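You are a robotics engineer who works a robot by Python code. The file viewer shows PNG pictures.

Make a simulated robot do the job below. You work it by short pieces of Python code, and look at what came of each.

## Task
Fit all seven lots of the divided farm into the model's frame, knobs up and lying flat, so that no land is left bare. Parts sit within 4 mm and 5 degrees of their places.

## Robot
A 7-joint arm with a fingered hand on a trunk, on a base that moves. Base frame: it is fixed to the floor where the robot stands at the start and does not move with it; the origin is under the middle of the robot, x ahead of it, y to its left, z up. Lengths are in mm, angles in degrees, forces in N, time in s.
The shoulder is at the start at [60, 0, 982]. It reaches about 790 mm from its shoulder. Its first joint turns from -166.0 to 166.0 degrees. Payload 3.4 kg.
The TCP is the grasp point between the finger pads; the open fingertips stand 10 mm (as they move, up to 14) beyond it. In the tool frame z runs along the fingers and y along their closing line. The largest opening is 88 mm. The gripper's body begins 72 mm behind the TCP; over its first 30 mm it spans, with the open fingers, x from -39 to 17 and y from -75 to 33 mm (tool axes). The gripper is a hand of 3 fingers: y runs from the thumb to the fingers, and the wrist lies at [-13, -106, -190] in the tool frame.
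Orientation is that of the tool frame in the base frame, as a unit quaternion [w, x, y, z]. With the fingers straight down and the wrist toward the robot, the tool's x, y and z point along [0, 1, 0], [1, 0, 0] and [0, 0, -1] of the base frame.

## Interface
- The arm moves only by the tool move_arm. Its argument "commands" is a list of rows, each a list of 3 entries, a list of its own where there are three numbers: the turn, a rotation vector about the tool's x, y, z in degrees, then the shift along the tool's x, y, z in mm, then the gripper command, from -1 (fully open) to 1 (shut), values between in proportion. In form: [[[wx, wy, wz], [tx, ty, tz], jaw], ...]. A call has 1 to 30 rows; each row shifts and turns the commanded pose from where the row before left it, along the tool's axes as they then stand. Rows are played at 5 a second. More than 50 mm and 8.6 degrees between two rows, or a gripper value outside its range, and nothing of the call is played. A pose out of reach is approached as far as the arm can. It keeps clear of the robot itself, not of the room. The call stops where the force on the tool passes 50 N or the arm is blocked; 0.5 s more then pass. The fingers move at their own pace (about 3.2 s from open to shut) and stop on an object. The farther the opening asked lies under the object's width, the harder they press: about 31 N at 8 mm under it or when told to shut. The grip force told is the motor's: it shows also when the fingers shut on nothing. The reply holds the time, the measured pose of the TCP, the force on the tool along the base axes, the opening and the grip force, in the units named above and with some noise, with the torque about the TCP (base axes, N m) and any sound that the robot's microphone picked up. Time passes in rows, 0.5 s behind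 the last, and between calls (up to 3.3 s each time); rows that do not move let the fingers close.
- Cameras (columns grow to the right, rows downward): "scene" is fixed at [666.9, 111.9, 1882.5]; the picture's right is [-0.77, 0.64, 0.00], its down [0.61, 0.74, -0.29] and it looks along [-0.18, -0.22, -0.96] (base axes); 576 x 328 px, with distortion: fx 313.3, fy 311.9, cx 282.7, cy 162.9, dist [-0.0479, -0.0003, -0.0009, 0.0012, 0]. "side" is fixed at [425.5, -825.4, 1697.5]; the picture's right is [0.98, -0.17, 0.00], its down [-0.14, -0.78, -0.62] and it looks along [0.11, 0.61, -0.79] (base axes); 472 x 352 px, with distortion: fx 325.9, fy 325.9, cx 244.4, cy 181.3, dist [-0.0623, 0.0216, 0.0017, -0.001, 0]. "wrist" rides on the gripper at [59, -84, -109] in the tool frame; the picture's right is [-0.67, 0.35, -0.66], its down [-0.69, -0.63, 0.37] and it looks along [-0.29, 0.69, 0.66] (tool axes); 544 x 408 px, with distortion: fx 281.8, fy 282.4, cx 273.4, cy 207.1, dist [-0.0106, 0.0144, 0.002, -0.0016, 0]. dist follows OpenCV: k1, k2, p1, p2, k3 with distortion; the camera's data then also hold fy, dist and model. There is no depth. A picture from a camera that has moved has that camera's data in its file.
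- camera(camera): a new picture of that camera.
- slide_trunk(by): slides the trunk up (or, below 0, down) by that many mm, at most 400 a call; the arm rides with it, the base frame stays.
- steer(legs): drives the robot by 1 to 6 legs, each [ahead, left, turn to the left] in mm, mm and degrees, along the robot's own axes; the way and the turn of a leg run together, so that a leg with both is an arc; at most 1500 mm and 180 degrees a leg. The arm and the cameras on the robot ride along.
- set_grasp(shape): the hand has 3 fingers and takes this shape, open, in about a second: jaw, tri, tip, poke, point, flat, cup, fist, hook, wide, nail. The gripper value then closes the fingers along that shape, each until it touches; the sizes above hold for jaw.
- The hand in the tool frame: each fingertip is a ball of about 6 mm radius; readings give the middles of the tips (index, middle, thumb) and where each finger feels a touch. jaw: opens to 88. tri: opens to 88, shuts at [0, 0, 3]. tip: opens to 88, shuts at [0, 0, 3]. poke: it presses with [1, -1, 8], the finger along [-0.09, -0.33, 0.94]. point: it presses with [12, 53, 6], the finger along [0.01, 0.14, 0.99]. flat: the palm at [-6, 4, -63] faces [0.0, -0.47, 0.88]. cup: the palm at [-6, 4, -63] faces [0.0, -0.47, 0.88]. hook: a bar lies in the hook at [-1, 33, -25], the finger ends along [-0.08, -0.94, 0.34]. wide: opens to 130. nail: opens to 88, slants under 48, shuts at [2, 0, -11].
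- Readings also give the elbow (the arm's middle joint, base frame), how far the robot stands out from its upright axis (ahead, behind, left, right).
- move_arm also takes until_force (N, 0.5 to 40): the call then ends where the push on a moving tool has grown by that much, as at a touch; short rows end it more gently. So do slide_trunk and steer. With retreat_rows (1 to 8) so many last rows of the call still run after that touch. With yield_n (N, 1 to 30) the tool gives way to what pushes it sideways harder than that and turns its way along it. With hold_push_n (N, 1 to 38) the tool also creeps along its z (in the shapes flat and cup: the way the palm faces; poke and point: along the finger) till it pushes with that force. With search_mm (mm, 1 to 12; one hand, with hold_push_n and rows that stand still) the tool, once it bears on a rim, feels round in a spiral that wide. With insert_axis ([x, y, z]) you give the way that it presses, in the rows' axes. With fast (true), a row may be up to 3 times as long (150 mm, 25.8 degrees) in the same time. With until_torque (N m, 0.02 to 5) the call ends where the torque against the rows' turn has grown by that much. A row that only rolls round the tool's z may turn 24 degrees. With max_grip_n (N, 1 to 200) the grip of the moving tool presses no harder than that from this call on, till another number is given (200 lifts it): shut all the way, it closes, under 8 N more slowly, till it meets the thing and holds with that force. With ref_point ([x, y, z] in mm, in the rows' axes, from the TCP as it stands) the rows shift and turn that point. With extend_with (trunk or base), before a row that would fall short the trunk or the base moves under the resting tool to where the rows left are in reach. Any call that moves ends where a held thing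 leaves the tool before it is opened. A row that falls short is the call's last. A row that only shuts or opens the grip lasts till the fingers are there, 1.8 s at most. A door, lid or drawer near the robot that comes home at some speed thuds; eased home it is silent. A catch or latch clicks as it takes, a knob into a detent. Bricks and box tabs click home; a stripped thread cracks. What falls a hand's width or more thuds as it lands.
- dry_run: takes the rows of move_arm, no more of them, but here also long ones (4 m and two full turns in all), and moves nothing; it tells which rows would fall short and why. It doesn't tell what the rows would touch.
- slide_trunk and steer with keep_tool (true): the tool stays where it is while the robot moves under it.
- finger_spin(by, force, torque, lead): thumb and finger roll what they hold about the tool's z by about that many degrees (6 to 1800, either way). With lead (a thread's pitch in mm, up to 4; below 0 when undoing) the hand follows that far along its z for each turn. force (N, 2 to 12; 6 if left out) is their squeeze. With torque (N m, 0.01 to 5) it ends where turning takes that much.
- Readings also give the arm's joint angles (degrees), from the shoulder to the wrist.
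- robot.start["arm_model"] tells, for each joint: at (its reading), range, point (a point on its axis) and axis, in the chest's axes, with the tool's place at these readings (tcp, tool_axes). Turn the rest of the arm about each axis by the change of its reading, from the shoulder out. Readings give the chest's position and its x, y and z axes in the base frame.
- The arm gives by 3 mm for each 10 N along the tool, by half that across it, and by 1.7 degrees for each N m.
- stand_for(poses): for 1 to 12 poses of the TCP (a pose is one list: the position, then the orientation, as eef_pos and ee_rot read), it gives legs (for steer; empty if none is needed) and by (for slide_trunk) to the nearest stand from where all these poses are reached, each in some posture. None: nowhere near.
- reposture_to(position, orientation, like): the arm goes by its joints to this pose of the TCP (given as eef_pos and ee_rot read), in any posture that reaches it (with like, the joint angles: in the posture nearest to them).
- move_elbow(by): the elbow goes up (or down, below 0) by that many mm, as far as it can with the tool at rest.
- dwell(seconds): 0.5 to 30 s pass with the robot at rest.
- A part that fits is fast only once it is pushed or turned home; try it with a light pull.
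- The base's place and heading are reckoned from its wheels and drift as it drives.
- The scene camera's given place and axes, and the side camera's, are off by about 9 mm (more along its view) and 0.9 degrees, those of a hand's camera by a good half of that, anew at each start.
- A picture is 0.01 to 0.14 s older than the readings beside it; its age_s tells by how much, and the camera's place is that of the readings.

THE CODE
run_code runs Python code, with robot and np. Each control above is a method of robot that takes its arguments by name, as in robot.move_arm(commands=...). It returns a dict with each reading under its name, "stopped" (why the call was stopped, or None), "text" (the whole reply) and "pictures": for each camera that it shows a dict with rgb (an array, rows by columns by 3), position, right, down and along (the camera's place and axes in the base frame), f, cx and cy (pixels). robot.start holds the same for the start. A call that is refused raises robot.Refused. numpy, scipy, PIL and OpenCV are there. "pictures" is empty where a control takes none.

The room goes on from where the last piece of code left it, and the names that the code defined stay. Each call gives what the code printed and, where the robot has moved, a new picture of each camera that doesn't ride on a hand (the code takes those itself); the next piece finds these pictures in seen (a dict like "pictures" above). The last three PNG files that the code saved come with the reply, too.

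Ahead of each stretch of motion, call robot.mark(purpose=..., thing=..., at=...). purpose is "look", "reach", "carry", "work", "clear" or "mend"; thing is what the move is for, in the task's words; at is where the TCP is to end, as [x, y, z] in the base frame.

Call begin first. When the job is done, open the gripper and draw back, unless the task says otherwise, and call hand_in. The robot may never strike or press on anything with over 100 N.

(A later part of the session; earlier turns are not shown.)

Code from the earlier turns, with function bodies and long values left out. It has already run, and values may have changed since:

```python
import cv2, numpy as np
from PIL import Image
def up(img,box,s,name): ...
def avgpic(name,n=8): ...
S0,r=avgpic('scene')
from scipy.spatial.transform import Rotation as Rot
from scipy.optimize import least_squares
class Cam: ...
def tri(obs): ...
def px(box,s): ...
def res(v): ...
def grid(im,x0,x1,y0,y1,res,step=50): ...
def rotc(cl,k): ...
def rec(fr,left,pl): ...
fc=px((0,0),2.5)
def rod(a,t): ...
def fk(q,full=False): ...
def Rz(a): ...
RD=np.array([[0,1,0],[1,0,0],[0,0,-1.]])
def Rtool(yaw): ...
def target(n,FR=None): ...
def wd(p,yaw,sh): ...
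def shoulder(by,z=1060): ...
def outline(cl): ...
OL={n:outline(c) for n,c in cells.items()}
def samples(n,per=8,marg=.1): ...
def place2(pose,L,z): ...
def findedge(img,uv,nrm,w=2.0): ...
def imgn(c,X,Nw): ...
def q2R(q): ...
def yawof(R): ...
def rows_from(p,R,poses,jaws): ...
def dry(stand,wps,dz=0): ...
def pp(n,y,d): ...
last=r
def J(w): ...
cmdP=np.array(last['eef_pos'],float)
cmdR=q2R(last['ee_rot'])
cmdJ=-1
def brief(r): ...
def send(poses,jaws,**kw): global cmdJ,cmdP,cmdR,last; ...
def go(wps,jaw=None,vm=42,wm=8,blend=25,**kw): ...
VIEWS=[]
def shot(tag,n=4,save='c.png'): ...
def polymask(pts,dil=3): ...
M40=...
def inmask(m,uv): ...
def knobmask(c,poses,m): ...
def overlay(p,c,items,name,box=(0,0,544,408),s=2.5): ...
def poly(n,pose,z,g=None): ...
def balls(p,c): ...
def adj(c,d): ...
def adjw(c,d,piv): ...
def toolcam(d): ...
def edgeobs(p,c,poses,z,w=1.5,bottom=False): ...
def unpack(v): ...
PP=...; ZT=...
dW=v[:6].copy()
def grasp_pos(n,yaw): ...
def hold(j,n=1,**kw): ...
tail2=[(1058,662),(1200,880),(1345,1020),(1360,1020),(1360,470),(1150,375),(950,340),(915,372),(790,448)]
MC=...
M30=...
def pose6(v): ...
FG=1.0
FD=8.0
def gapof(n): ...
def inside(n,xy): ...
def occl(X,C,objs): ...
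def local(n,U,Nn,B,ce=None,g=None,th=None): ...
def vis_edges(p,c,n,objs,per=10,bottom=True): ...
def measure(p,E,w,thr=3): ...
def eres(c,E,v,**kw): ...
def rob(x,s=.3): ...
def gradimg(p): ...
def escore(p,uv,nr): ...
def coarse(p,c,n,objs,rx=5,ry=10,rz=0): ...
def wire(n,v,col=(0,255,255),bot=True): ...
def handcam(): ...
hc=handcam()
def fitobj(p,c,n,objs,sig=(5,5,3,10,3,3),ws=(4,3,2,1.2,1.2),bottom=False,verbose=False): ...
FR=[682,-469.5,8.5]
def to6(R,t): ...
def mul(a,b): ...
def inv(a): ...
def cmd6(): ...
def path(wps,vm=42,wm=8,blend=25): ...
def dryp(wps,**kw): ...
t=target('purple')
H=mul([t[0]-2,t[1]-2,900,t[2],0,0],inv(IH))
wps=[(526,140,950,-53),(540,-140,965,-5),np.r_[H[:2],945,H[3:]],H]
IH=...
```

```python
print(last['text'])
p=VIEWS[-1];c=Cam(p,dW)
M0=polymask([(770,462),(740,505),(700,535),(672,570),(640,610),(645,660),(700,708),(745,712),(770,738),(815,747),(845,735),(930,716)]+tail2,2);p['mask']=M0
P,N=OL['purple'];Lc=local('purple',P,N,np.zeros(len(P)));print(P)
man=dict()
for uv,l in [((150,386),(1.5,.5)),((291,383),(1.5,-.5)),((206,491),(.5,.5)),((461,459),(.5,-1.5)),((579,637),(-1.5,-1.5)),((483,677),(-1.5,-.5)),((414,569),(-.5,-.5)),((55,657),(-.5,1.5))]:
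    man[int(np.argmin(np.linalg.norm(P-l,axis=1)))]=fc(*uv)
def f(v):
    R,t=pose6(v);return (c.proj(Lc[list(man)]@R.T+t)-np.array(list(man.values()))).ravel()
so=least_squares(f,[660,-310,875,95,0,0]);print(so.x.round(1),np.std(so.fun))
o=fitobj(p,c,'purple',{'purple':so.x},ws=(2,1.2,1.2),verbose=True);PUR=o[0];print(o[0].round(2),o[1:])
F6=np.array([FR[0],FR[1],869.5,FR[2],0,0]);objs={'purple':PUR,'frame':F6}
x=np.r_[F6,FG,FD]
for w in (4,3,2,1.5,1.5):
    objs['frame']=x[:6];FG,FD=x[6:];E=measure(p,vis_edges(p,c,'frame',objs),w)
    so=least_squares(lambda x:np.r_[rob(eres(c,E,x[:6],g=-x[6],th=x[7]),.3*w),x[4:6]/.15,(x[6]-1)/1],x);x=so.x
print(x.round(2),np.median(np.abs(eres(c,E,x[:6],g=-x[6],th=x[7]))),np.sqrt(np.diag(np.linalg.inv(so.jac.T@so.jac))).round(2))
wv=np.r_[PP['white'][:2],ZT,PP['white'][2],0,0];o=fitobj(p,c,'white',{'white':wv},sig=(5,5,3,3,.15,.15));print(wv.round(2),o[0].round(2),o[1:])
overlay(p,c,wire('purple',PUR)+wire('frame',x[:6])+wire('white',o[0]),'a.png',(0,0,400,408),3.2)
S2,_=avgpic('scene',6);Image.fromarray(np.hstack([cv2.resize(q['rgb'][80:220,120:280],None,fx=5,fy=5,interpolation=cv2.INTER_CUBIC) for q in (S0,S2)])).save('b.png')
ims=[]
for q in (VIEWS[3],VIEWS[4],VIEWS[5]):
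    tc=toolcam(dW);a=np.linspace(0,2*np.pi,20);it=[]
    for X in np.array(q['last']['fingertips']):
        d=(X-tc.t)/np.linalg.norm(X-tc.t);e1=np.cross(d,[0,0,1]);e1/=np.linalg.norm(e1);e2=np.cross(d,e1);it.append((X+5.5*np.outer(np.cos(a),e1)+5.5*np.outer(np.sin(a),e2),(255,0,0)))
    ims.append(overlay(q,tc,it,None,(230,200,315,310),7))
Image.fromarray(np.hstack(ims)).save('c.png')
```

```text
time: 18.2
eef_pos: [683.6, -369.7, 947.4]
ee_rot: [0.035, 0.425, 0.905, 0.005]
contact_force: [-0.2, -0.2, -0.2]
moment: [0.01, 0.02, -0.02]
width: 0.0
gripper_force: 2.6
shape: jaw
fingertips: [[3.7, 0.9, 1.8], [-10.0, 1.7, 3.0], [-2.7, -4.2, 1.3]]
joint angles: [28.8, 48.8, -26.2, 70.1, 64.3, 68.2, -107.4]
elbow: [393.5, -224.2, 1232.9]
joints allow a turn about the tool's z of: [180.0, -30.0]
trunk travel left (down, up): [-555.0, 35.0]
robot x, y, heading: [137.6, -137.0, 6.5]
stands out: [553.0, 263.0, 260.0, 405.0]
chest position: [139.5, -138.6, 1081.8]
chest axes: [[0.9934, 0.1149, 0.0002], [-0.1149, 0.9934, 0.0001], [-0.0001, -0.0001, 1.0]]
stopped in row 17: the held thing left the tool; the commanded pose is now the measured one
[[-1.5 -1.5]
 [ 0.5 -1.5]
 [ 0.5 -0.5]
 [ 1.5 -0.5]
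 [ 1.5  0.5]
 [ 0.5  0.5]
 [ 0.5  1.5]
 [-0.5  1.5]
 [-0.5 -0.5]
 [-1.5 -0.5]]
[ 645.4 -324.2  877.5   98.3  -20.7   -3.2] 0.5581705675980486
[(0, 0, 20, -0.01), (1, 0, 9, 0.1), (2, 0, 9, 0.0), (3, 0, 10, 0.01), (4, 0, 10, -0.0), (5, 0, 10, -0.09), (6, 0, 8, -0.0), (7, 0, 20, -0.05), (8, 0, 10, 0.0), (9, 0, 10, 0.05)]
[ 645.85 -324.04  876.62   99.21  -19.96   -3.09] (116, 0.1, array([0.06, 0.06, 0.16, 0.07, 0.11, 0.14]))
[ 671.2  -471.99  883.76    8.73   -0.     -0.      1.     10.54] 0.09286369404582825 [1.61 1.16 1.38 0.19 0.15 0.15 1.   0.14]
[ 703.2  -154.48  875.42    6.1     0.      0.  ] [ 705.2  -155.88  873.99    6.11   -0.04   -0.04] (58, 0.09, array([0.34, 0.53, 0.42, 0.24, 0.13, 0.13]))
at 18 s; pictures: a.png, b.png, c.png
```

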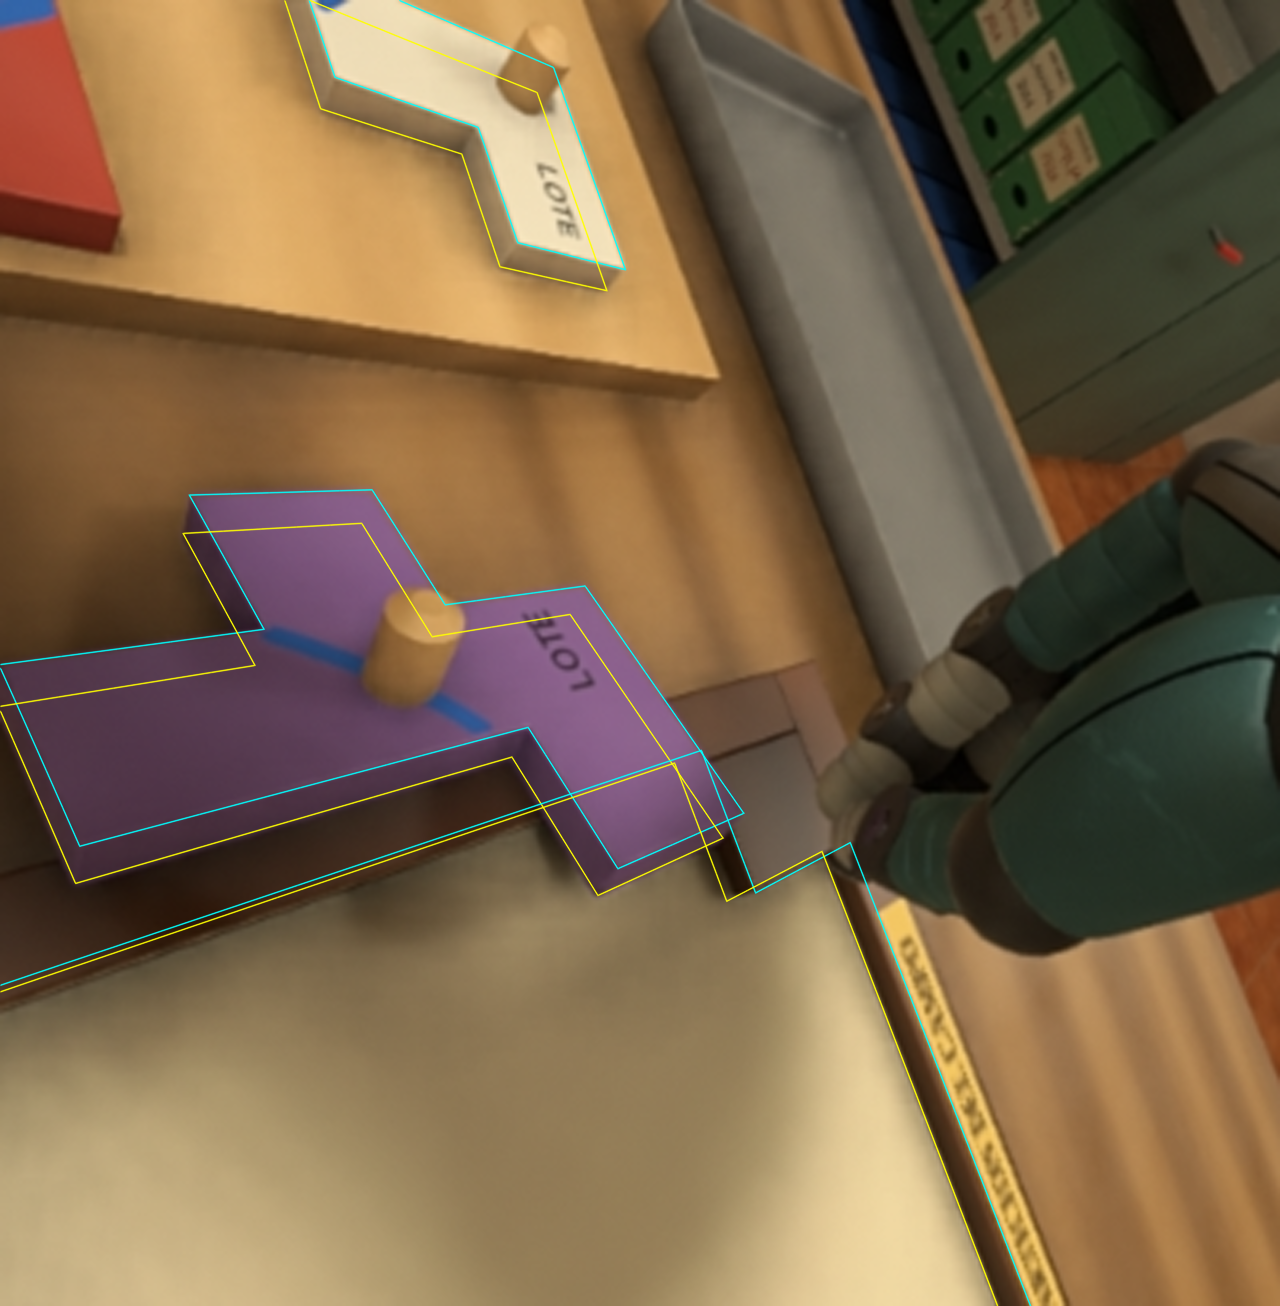

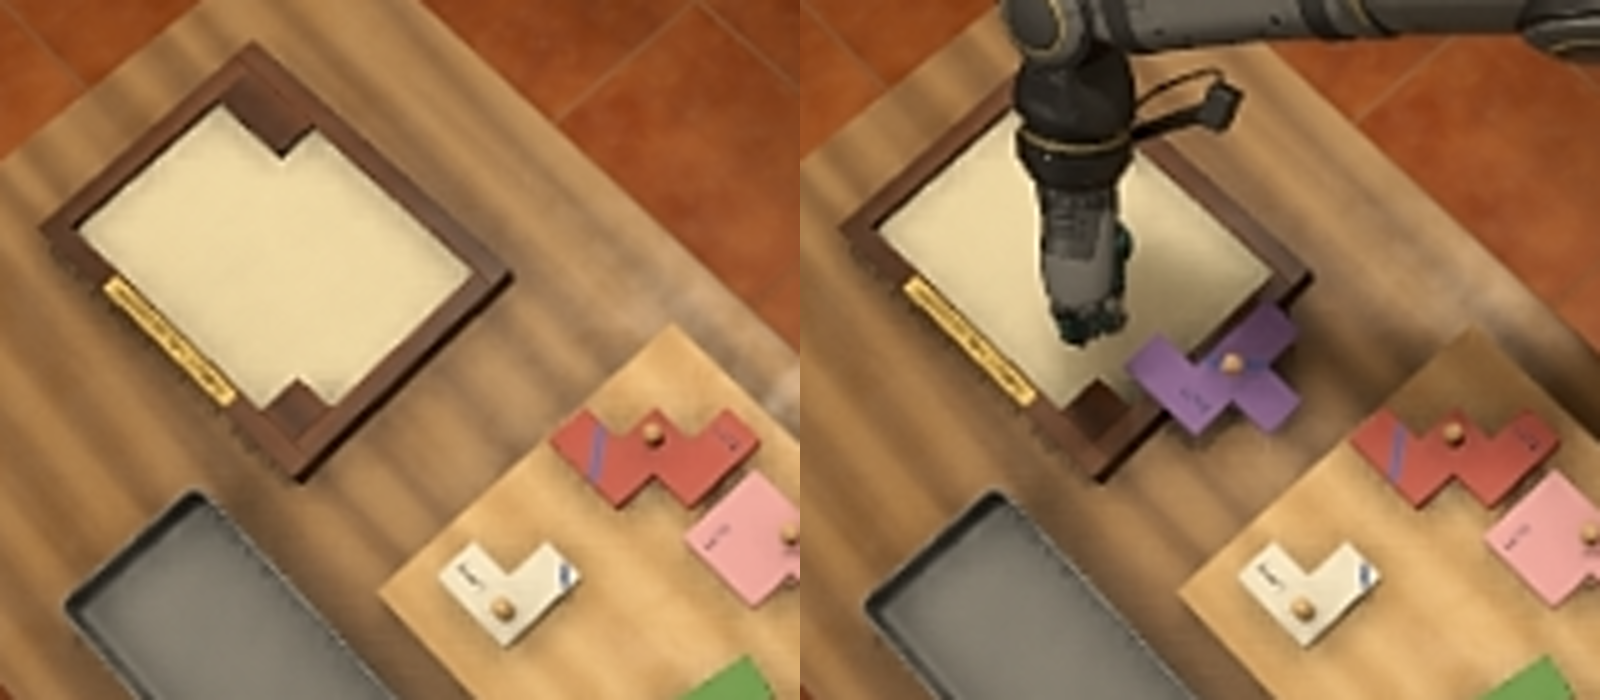

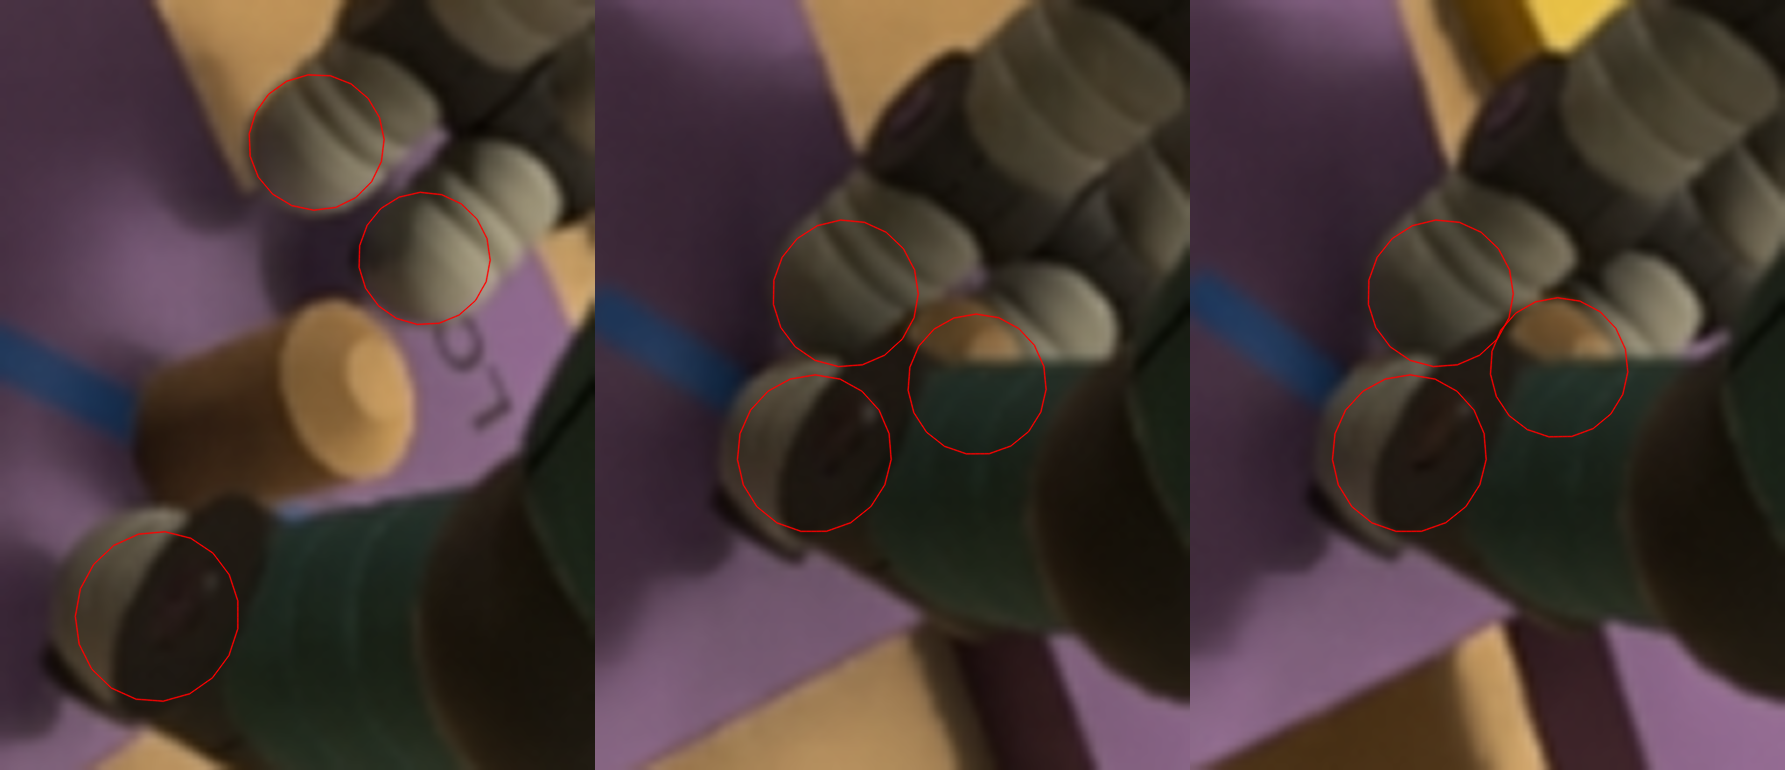

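```python
FG=1.0;FD=10.0
KH=np.array([1.0,-1.0,-13.0])   # knob foot in hand frame
def hand_for(obj,rel,h=0):return mul(obj,inv([KH[0],KH[1],KH[2]-h,rel,0,0]))
rel=72;g=hand_for(PUR,rel);print(g.round(1))
robot.mark(purpose='mend',thing='purple lot',at=g[:3].tolist())
wps=[hand_for(PUR,rel,48),hand_for(PUR,rel,24)]
if dryp(wps,vm=25):
    r=go(wps,J(32),vm=25,max_grip_n=5)
    p=shot('pre_purple2',save=None);p['mask']=M30|M40
    v=coarse(p,hc,'purple',{'purple':mul(inv(cmd6()),PUR)},4,2,2);o=fitobj(p,hc,'purple',{'purple':v},verbose=True);print(o[0].round(2),o[1:]);IH=o[0]
    overlay(p,hc,wire('purple',IH),'a.png');
```

```text
[ 643.8 -319.2  888.6   27.2  -20.    -3.1]
6 every row is in reach
t 20.7 pos [640.0, -310.8, 910.0] yaw 26.02 tilt [  3.08 -19.6 ] F [-0.1, -0.9, 0.6] M [0.0, 0.01, 0.02] w 31.5 0.1 stop None q [11.0, 27.6, -25.5, 110.5, 70.3, 26.2, -117.9]
[(0, 0, 3, -0.08), (2, 0, 10, 0.05), (3, 0, 10, -0.05), (4, 0, 10, -0.16), (6, 0, 10, 0.02), (7, 0, 10, -0.01)]
[  1.06   0.03 -34.15  72.14   0.16  -0.07] (53, 0.1, array([0.18, 0.11, 0.34, 0.27, 0.41, 0.36]))
at 21 s; pictures: scene, side, a.png
```

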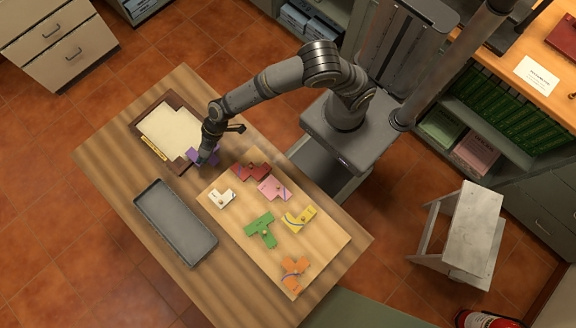

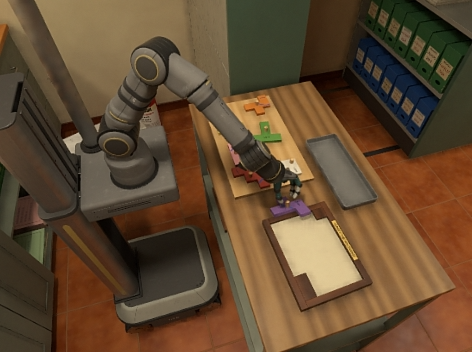

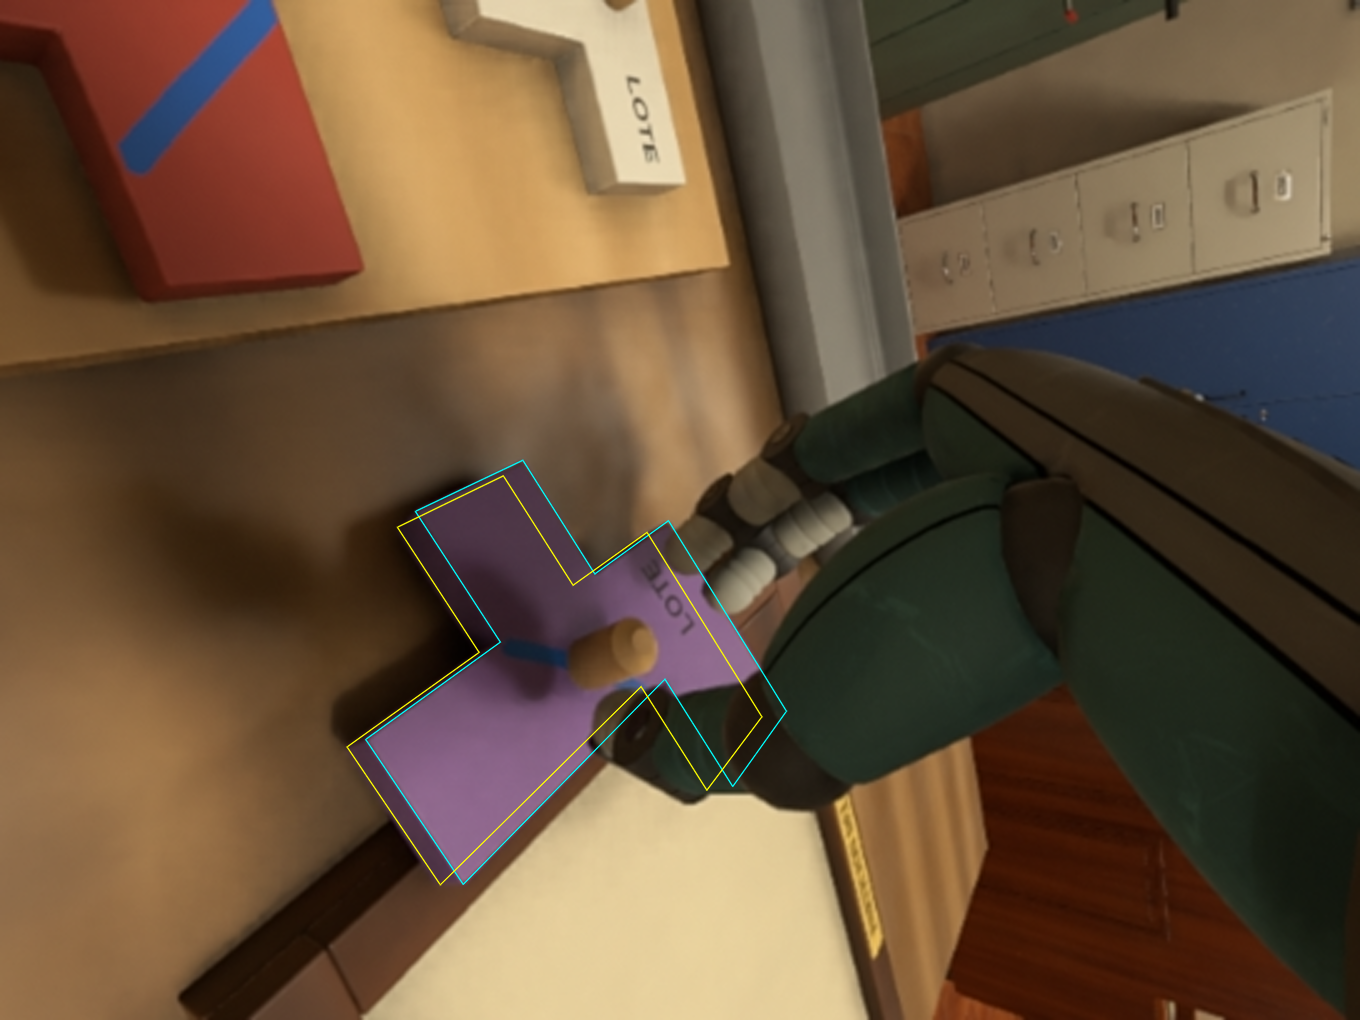

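```python
print(cmd6().round(1))
PUR=mul(cmd6(),IH);g=hand_for(PUR,IH[3]);g[3:]=cmd6()[3:]
r=go([g],J(26),vm=15)
def inhand(n,tag,init,mask,cz=(2,4,1.5),save='a.png',sig=(5,5,3,10,3,3)):
    p=shot(tag,save=None);p['mask']=mask
    v=coarse(p,hc,n,{n:init},*cz);o=fitobj(p,hc,n,{n:v},sig=sig);print(tag,o[0].round(2),o[1:],last['fingertips'],last.get('touch'))
    if save:overlay(p,hc,wire(n,o[0]),save,(100,120,400,400),3.5)
    return o[0]
IH=inhand('purple','at',np.r_[KH,IH[3:]],M30|MC,save=None)
if np.abs(IH[:2]-KH[:2]).max()<1.0:
    r=hold(1,2,max_grip_n=5)
    IH=inhand('purple','grip',IH,MC)
```

```text
[ 642.6 -311.   911.1   27.2  -20.    -3.1]
t 21.9 pos [642.1, -317.1, 890.5] yaw 26.02 tilt [  3.08 -19.6 ] F [-0.2, -0.1, 0.3] M [0.03, -0.02, 0.02] w 25.9 0.0 stop None q [14.2, 30.7, -22.7, 109.8, 75.5, 25.4, -123.9]
at [  0.92  -1.57 -13.84  72.34   0.21  -0.39] (57, 0.11, array([0.14, 0.08, 0.2 , 0.14, 0.38, 0.25])) [[5.1, 19.8, 3.2], [-9.0, 19.8, 3.1], [0.5, -19.1, 1.3]] None
t 23.5 pos [642.2, -317.0, 890.5] yaw 26.13 tilt [  3.16 -19.51] F [-0.3, -0.1, -0.1] M [0.03, -0.04, 0.02] w 5.5 5.2 stop None q [14.2, 30.7, -22.7, 109.8, 75.6, 25.4, -124.0]
grip [  0.57  -1.9  -13.23  71.49  -0.18   0.35] (59, 0.1, array([0.12, 0.09, 0.15, 0.14, 0.18, 0.23])) [[5.4, 7.2, 4.3], [-8.9, 8.2, 4.2], [-0.8, -10.1, 2.0]] [[2.0, 5.4, 4.2], [-5.5, 4.8, 4.0], [-0.4, -6.0, 1.8]]
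at 24 s; pictures: scene, side, a.png
```

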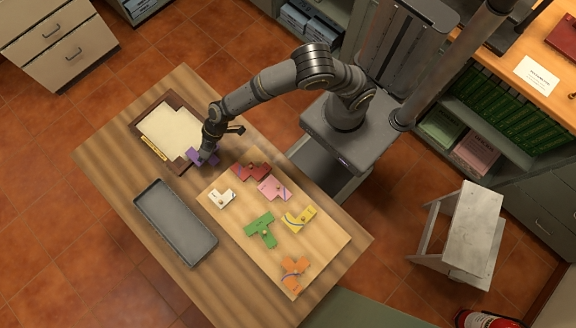

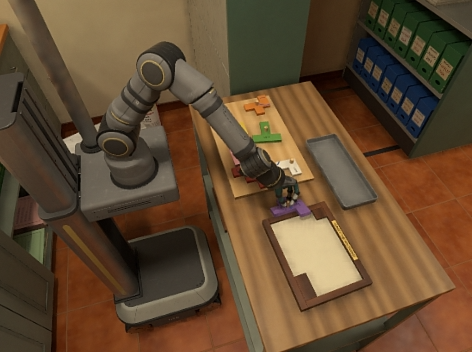

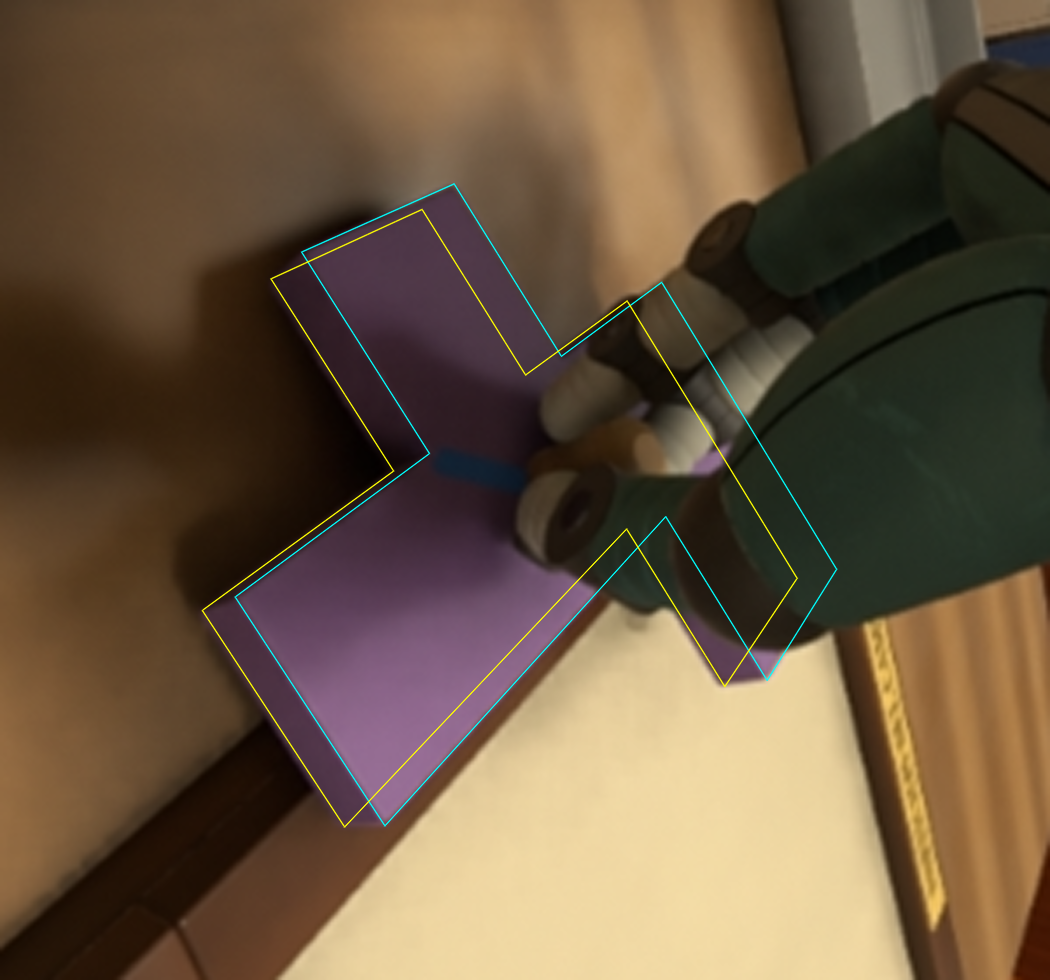

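```python
c6=cmd6()
r=go([np.r_[c6[:2],c6[2]+10,c6[3],c6[4:]*.8],np.r_[c6[0]+3,c6[1]-8,c6[2]+20,c6[3],0,0]],1,vm=8,wm=5,blend=5)
IH=inhand('purple','lift',IH,MC,save=None)
r=robot.dwell(seconds=1.0);last=r;brief(r)
IH=inhand('purple','lift2',IH,MC,save=None)
p=VIEWS[-1];overlay(p,hc,wire('purple',IH)+wire('frame',mul(inv(cmd6()),F6),(0,255,0)),'a.png');
```

```text
t 25.5 pos [645.2, -324.6, 910.5] yaw 27.33 tilt [0.12 0.2 ] F [-0.1, 0.1, -0.1] M [-0.02, 0.04, -0.02] w 6.0 5.2 stop None q [22.4, 38.0, -25.0, 94.9, 67.3, 52.2, -106.3]
lift [  0.94  -2.25 -14.23  70.92   2.8    2.1 ] (70, 0.16, array([0.13, 0.08, 0.14, 0.11, 0.15, 0.2 ])) [[6.1, 6.9, 3.0], [-9.7, 8.5, 3.4], [0.8, -10.8, 2.0]] [[2.9, 5.2, 2.6], [-5.9, 4.5, 3.3], [0.5, -7.0, 2.1]]
t 26.5 pos [645.3, -323.6, 909.5] yaw 27.17 tilt [0.18 0.29] F [0.3, 0.3, 0.3] M [0.01, -0.01, 0.0] w 6.1 5.0 stop None q [22.5, 38.0, -24.9, 95.0, 67.4, 52.1, -106.5]
lift2 [  0.81  -2.11 -14.01  66.76   1.63   1.49] (65, 0.18, array([0.12, 0.09, 0.15, 0.11, 0.13, 0.22])) [[6.1, 6.9, 3.0], [-9.7, 8.5, 3.4], [0.8, -10.8, 2.0]] [[3.1, 4.3, 3.3], [-5.7, 4.6, 3.6], [0.1, -6.1, 1.9]]
at 27 s; pictures: scene, side, a.png
```

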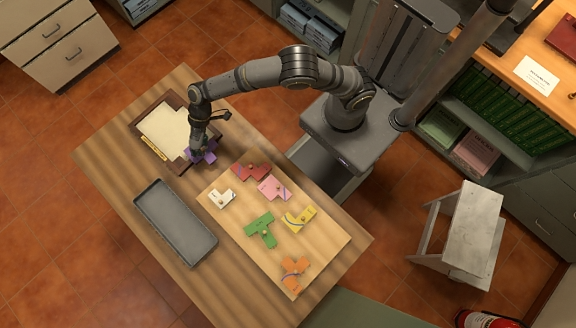

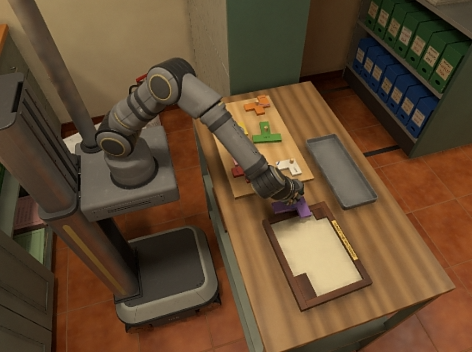

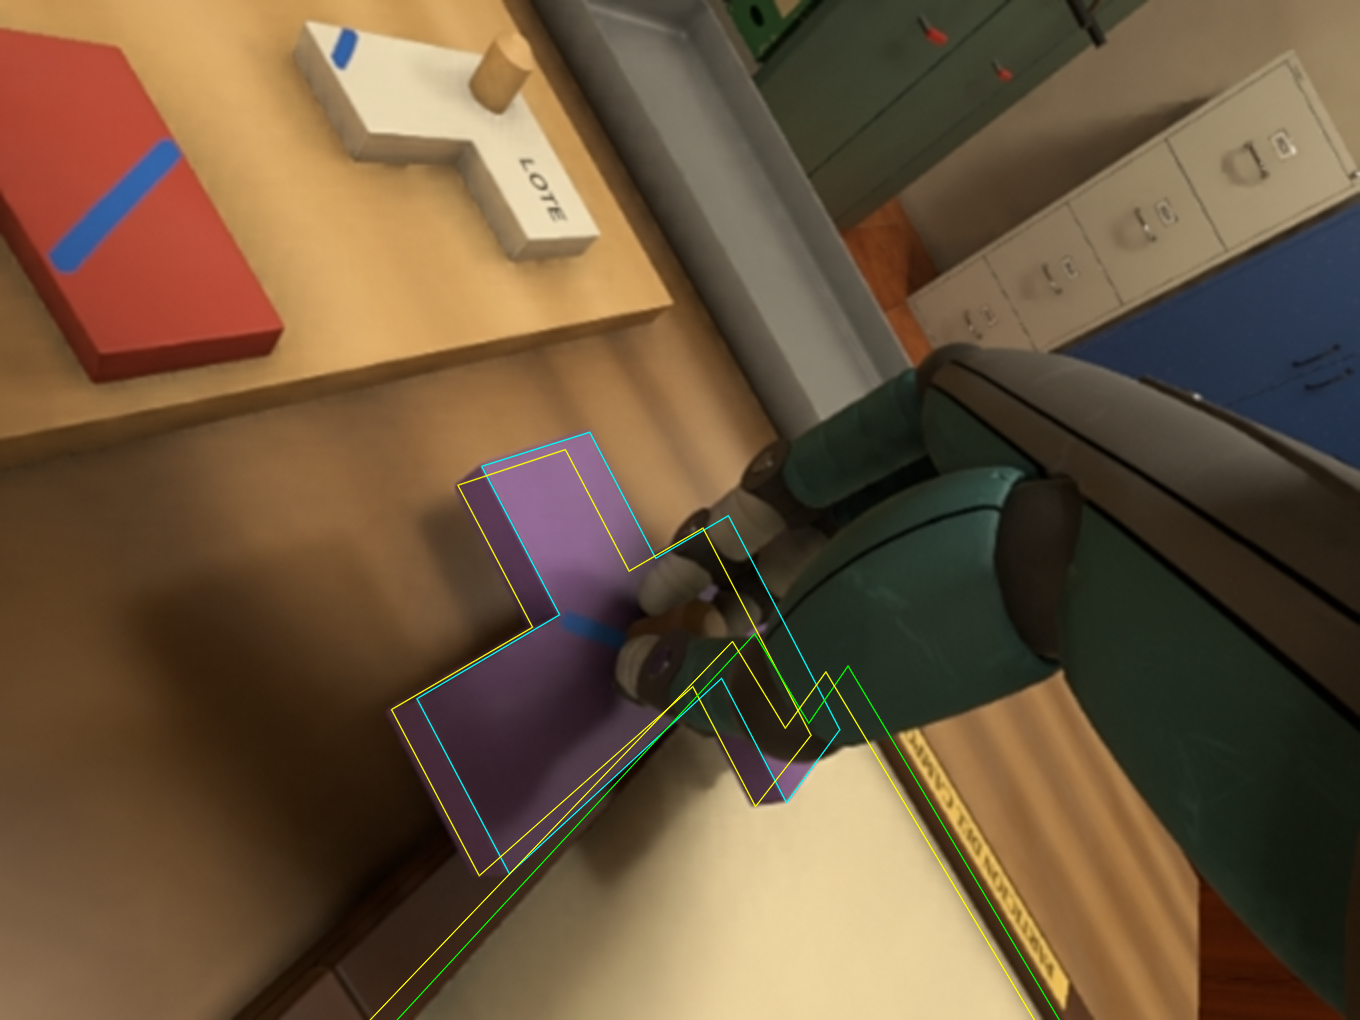

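```python
Image.fromarray(np.hstack([cv2.resize(q['rgb'][160:370,140:350],None,fx=3,fy=3,interpolation=cv2.INTER_CUBIC) for q in VIEWS[-3:]])).save('a.png')
Image.fromarray(np.hstack([cv2.resize((255*(q['rgbf'][210:300,235:315]/255)**.6).astype(np.uint8),None,fx=8,fy=8,interpolation=cv2.INTER_CUBIC) for q in VIEWS[-3:]])).save('b.png')
q=VIEWS[6];print(q['tag'])
Image.fromarray(cv2.resize((255*(q['rgbf'][190:408,0:360]/255)**.6).astype(np.uint8),None,fx=4.5,fy=4.5,interpolation=cv2.INTER_CUBIC)).save('c.png')
print(last['text'])
```

```text
over_purple
time: 26.5
eef_pos: [645.3, -323.6, 909.5]
ee_rot: [0.0, 0.521, 0.853, 0.003]
contact_force: [0.3, 0.3, 0.3]
mean force: [0.03, 0.03, -0.33]
moment: [0.01, -0.01, 0.0]
width: 6.1
gripper_force: 5.0
shape: jaw
fingertips: [[6.1, 6.9, 3.0], [-9.7, 8.5, 3.4], [0.8, -10.8, 2.0]]
touch: [[3.1, 4.3, 3.3], [-5.7, 4.6, 3.6], [0.1, -6.1, 1.9]]
joint angles: [22.5, 38.0, -24.9, 95.0, 67.4, 52.1, -106.5]
elbow: [370.1, -194.9, 1268.8]
trunk travel left (down, up): [-555.0, 35.0]
robot x, y, heading: [137.6, -137.0, 6.5]
stands out: [525.0, 263.0, 260.0, 335.0]
chest position: [139.5, -138.6, 1081.8]
chest axes: [[0.9934, 0.1149, 0.0002], [-0.1149, 0.9934, 0.0], [-0.0002, 0.0, 1.0]]
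at 27 s; pictures: a.png, b.png, c.png
```

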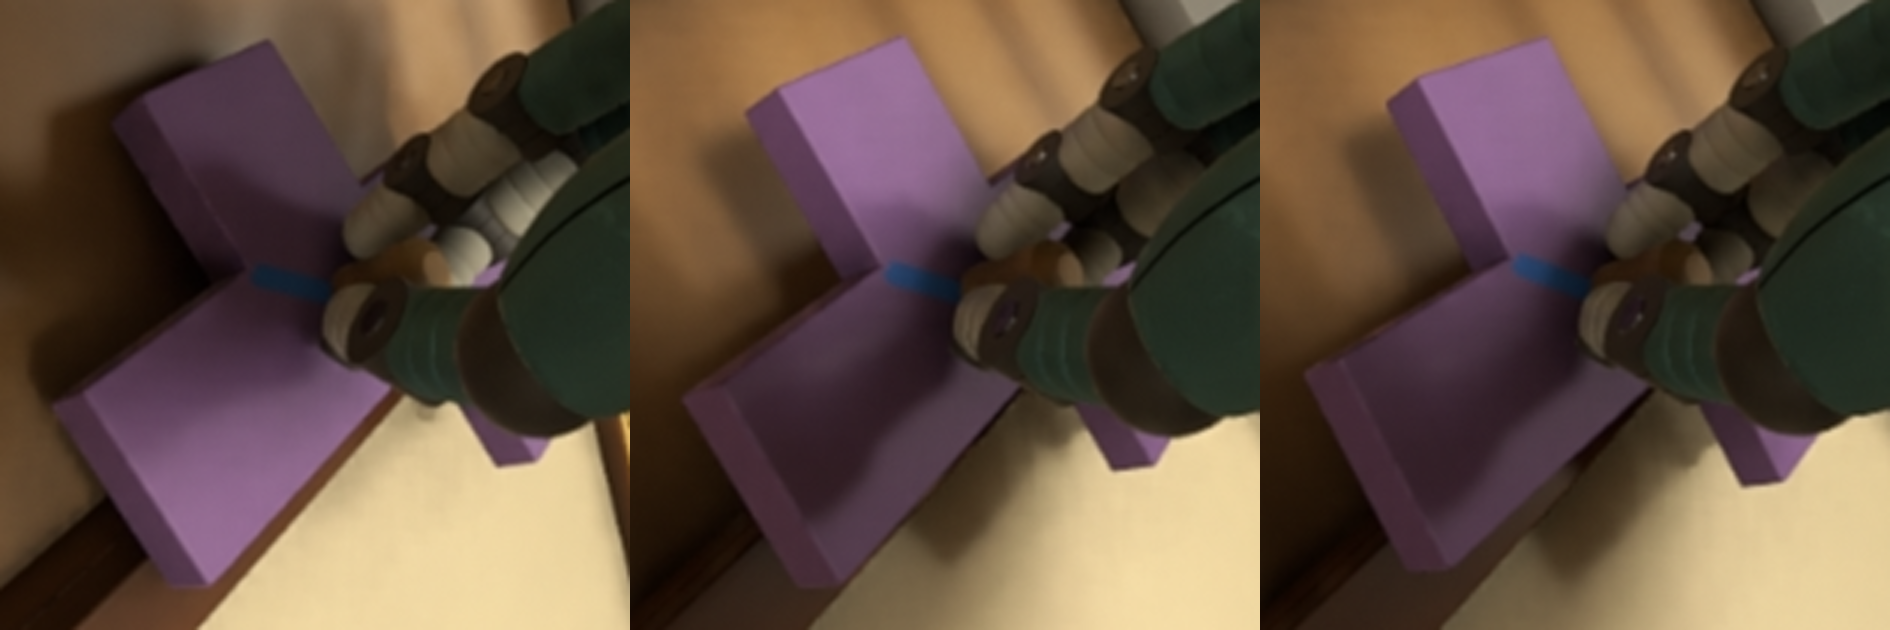

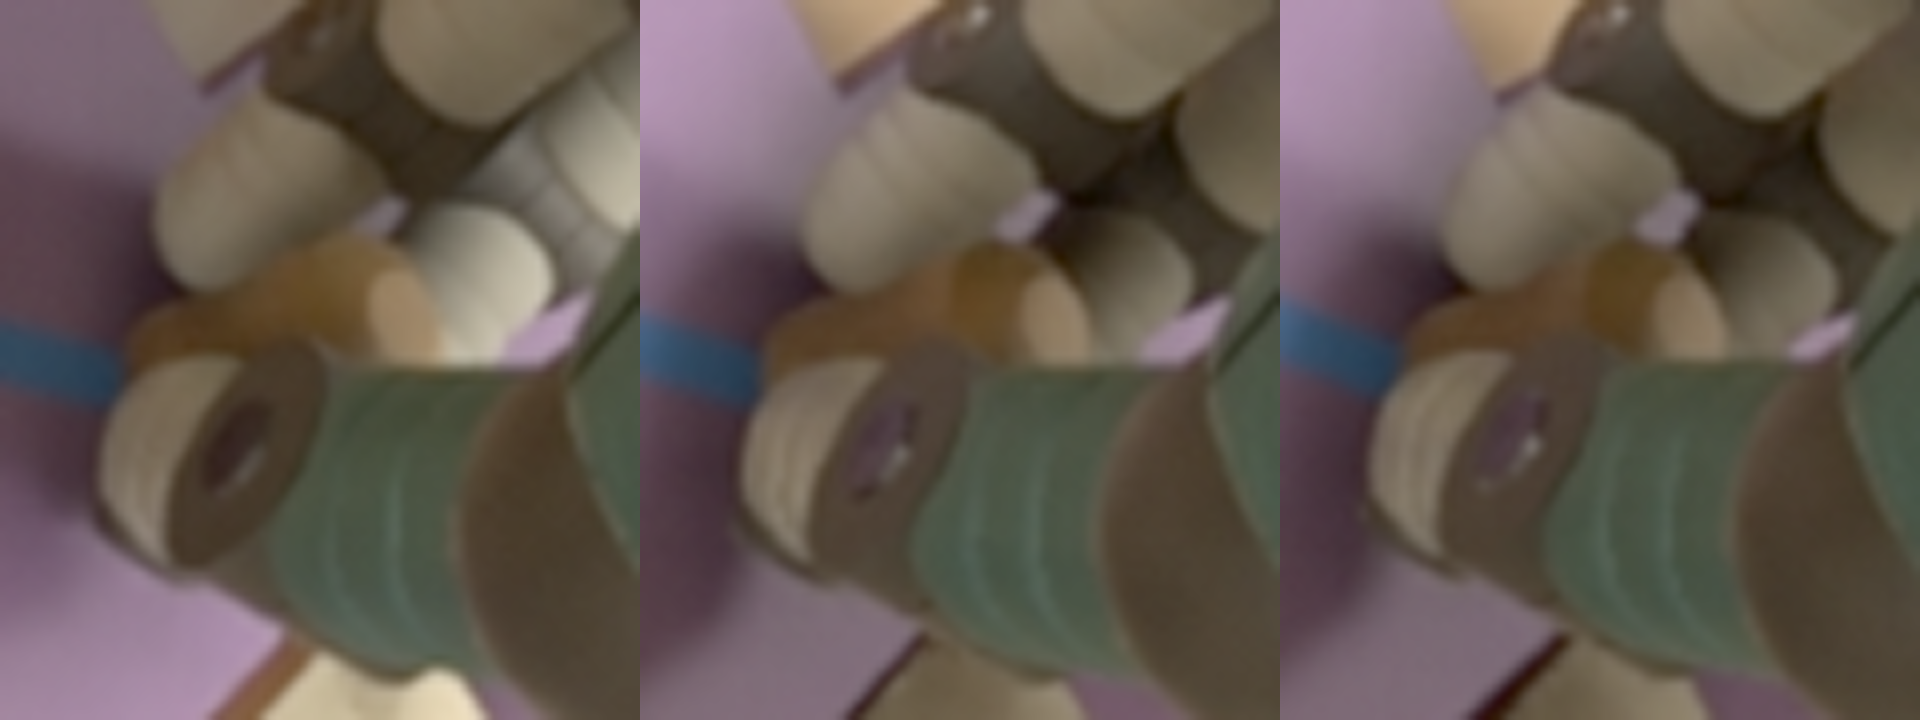

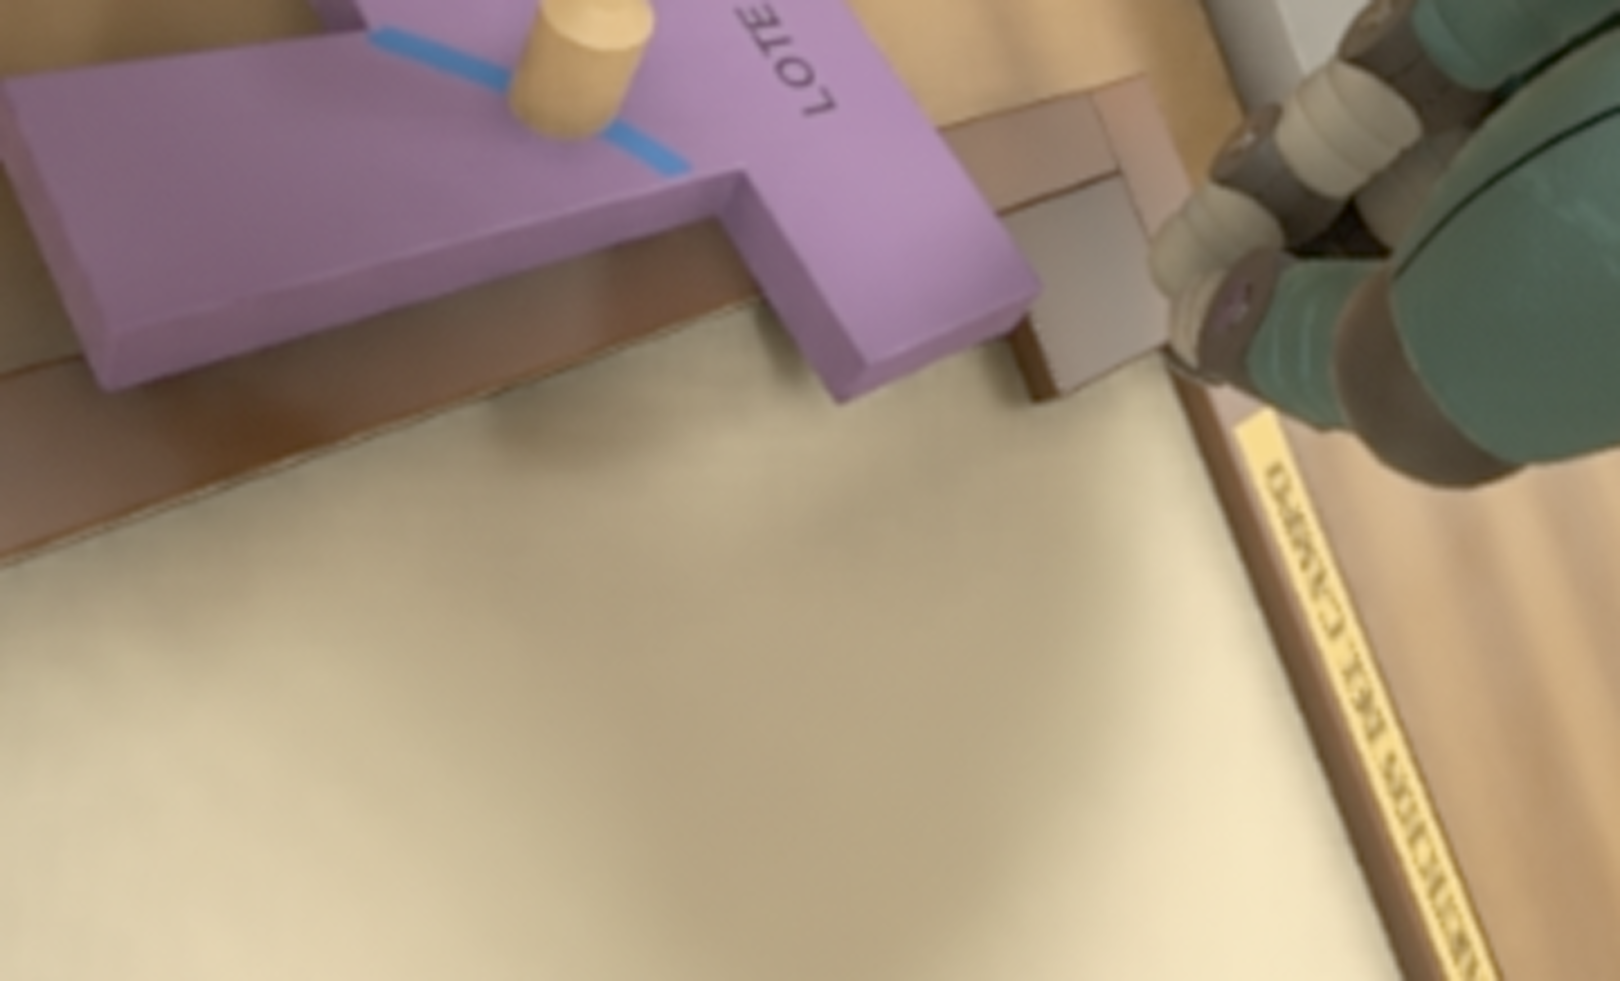

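```python
OBJ={n:np.r_[PP[n][:2],ZT,PP[n][2],0,0] for n in PP}
print([ (i,q['tag']) for i,q in enumerate(VIEWS)])
fv=[VIEWS[i] for i in (0,6,7,11)]
FG,FD=.8,8.0;F6=np.array([683,-471,869.5,8.6,0,0]);ims=[]
def wcam(p):return Cam(p,dW)
def hand6(p):
    c=wcam(p);R=c.R@hc.R.T;return to6(R,c.t-R@hc.t)
PURS={6:[645.85,-324.04,876.62,99.21,-19.96,-3.09],7:[645.85,-324.04,876.62,99.21,-19.96,-3.09],11:mul(hand6(VIEWS[11]),IH),0:OBJ['purple']}
idx=(0,6,7,11);x=np.r_[F6[:4],FG,FD,np.zeros(24)]
for w in (4,3,2,1.5,1.2,1.2):
    F6=np.r_[x[:4],0,0];FG,FD=x[4:6];Es=[];bc=[wcam(p) for p in fv]
    for k,(i,p) in enumerate(zip(idx,fv)):
        c=adjw(bc[k],x[6+6*k:12+6*k],bc[k].t);Es.append(measure(p,vis_edges(p,c,'frame',{'frame':F6,'purple':PURS[i]}),w if i else min(w,2)))
    def f(x):
        r=[rob(eres(adjw(bc[k],x[6+6*k:12+6*k],bc[k].t),E,np.r_[x[:4],0,0],g=-x[4],th=x[5]),.35*w) for k,E in enumerate(Es)]
        return np.concatenate(r+[x[6:]/np.tile([.8,.8,.8,.15,.15,.15],4),[(x[4]-.8)/.5,(x[5]-8)/1]])
    so=least_squares(f,x);x=so.x
print(x[:6].round(2),np.sqrt(np.diag(np.linalg.inv(so.jac.T@so.jac)))[:6].round(2));print(x[6:].reshape(-1,6).round(2))
F6=np.r_[x[:4],0,0];FG,FD=x[4:6]
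for k,nm,box,s in ((0,'a.png',(160,215,330,408),6),(1,'b.png',(0,190,360,408),4),(3,'c.png',(110,230,450,408),4)):
    q=dict(fv[k]);q['rgb']=(255*(q['rgbf']/255)**.6).astype(np.uint8)
    overlay(q,adjw(bc[k],x[6+6*k:12+6*k],bc[k].t),wire('frame',F6),nm,box,s)
```

```text
[(0, 'w1'), (1, 'mid'), (2, 'pre_purple'), (3, 'at_purple'), (4, 'grip_purple'), (5, 'lift_purple'), (6, 'over_purple'), (7, 'pre_purple2'), (8, 'at'), (9, 'grip'), (10, 'lift'), (11, 'lift2')]
[ 682.09 -470.87  871.91    8.64    1.62   10.59] [0.93 0.62 0.91 0.1  0.21 0.1 ]
[[ 0.25 -0.22  0.19  0.04 -0.08  0.04]
 [-0.02  0.83 -0.73  0.19 -0.05  0.06]
 [ 0.08 -0.69  1.02 -0.   -0.03 -0.11]
 [-0.31  0.08 -0.49  0.03  0.09 -0.01]]
at 27 s; pictures: a.png, b.png, c.png
```

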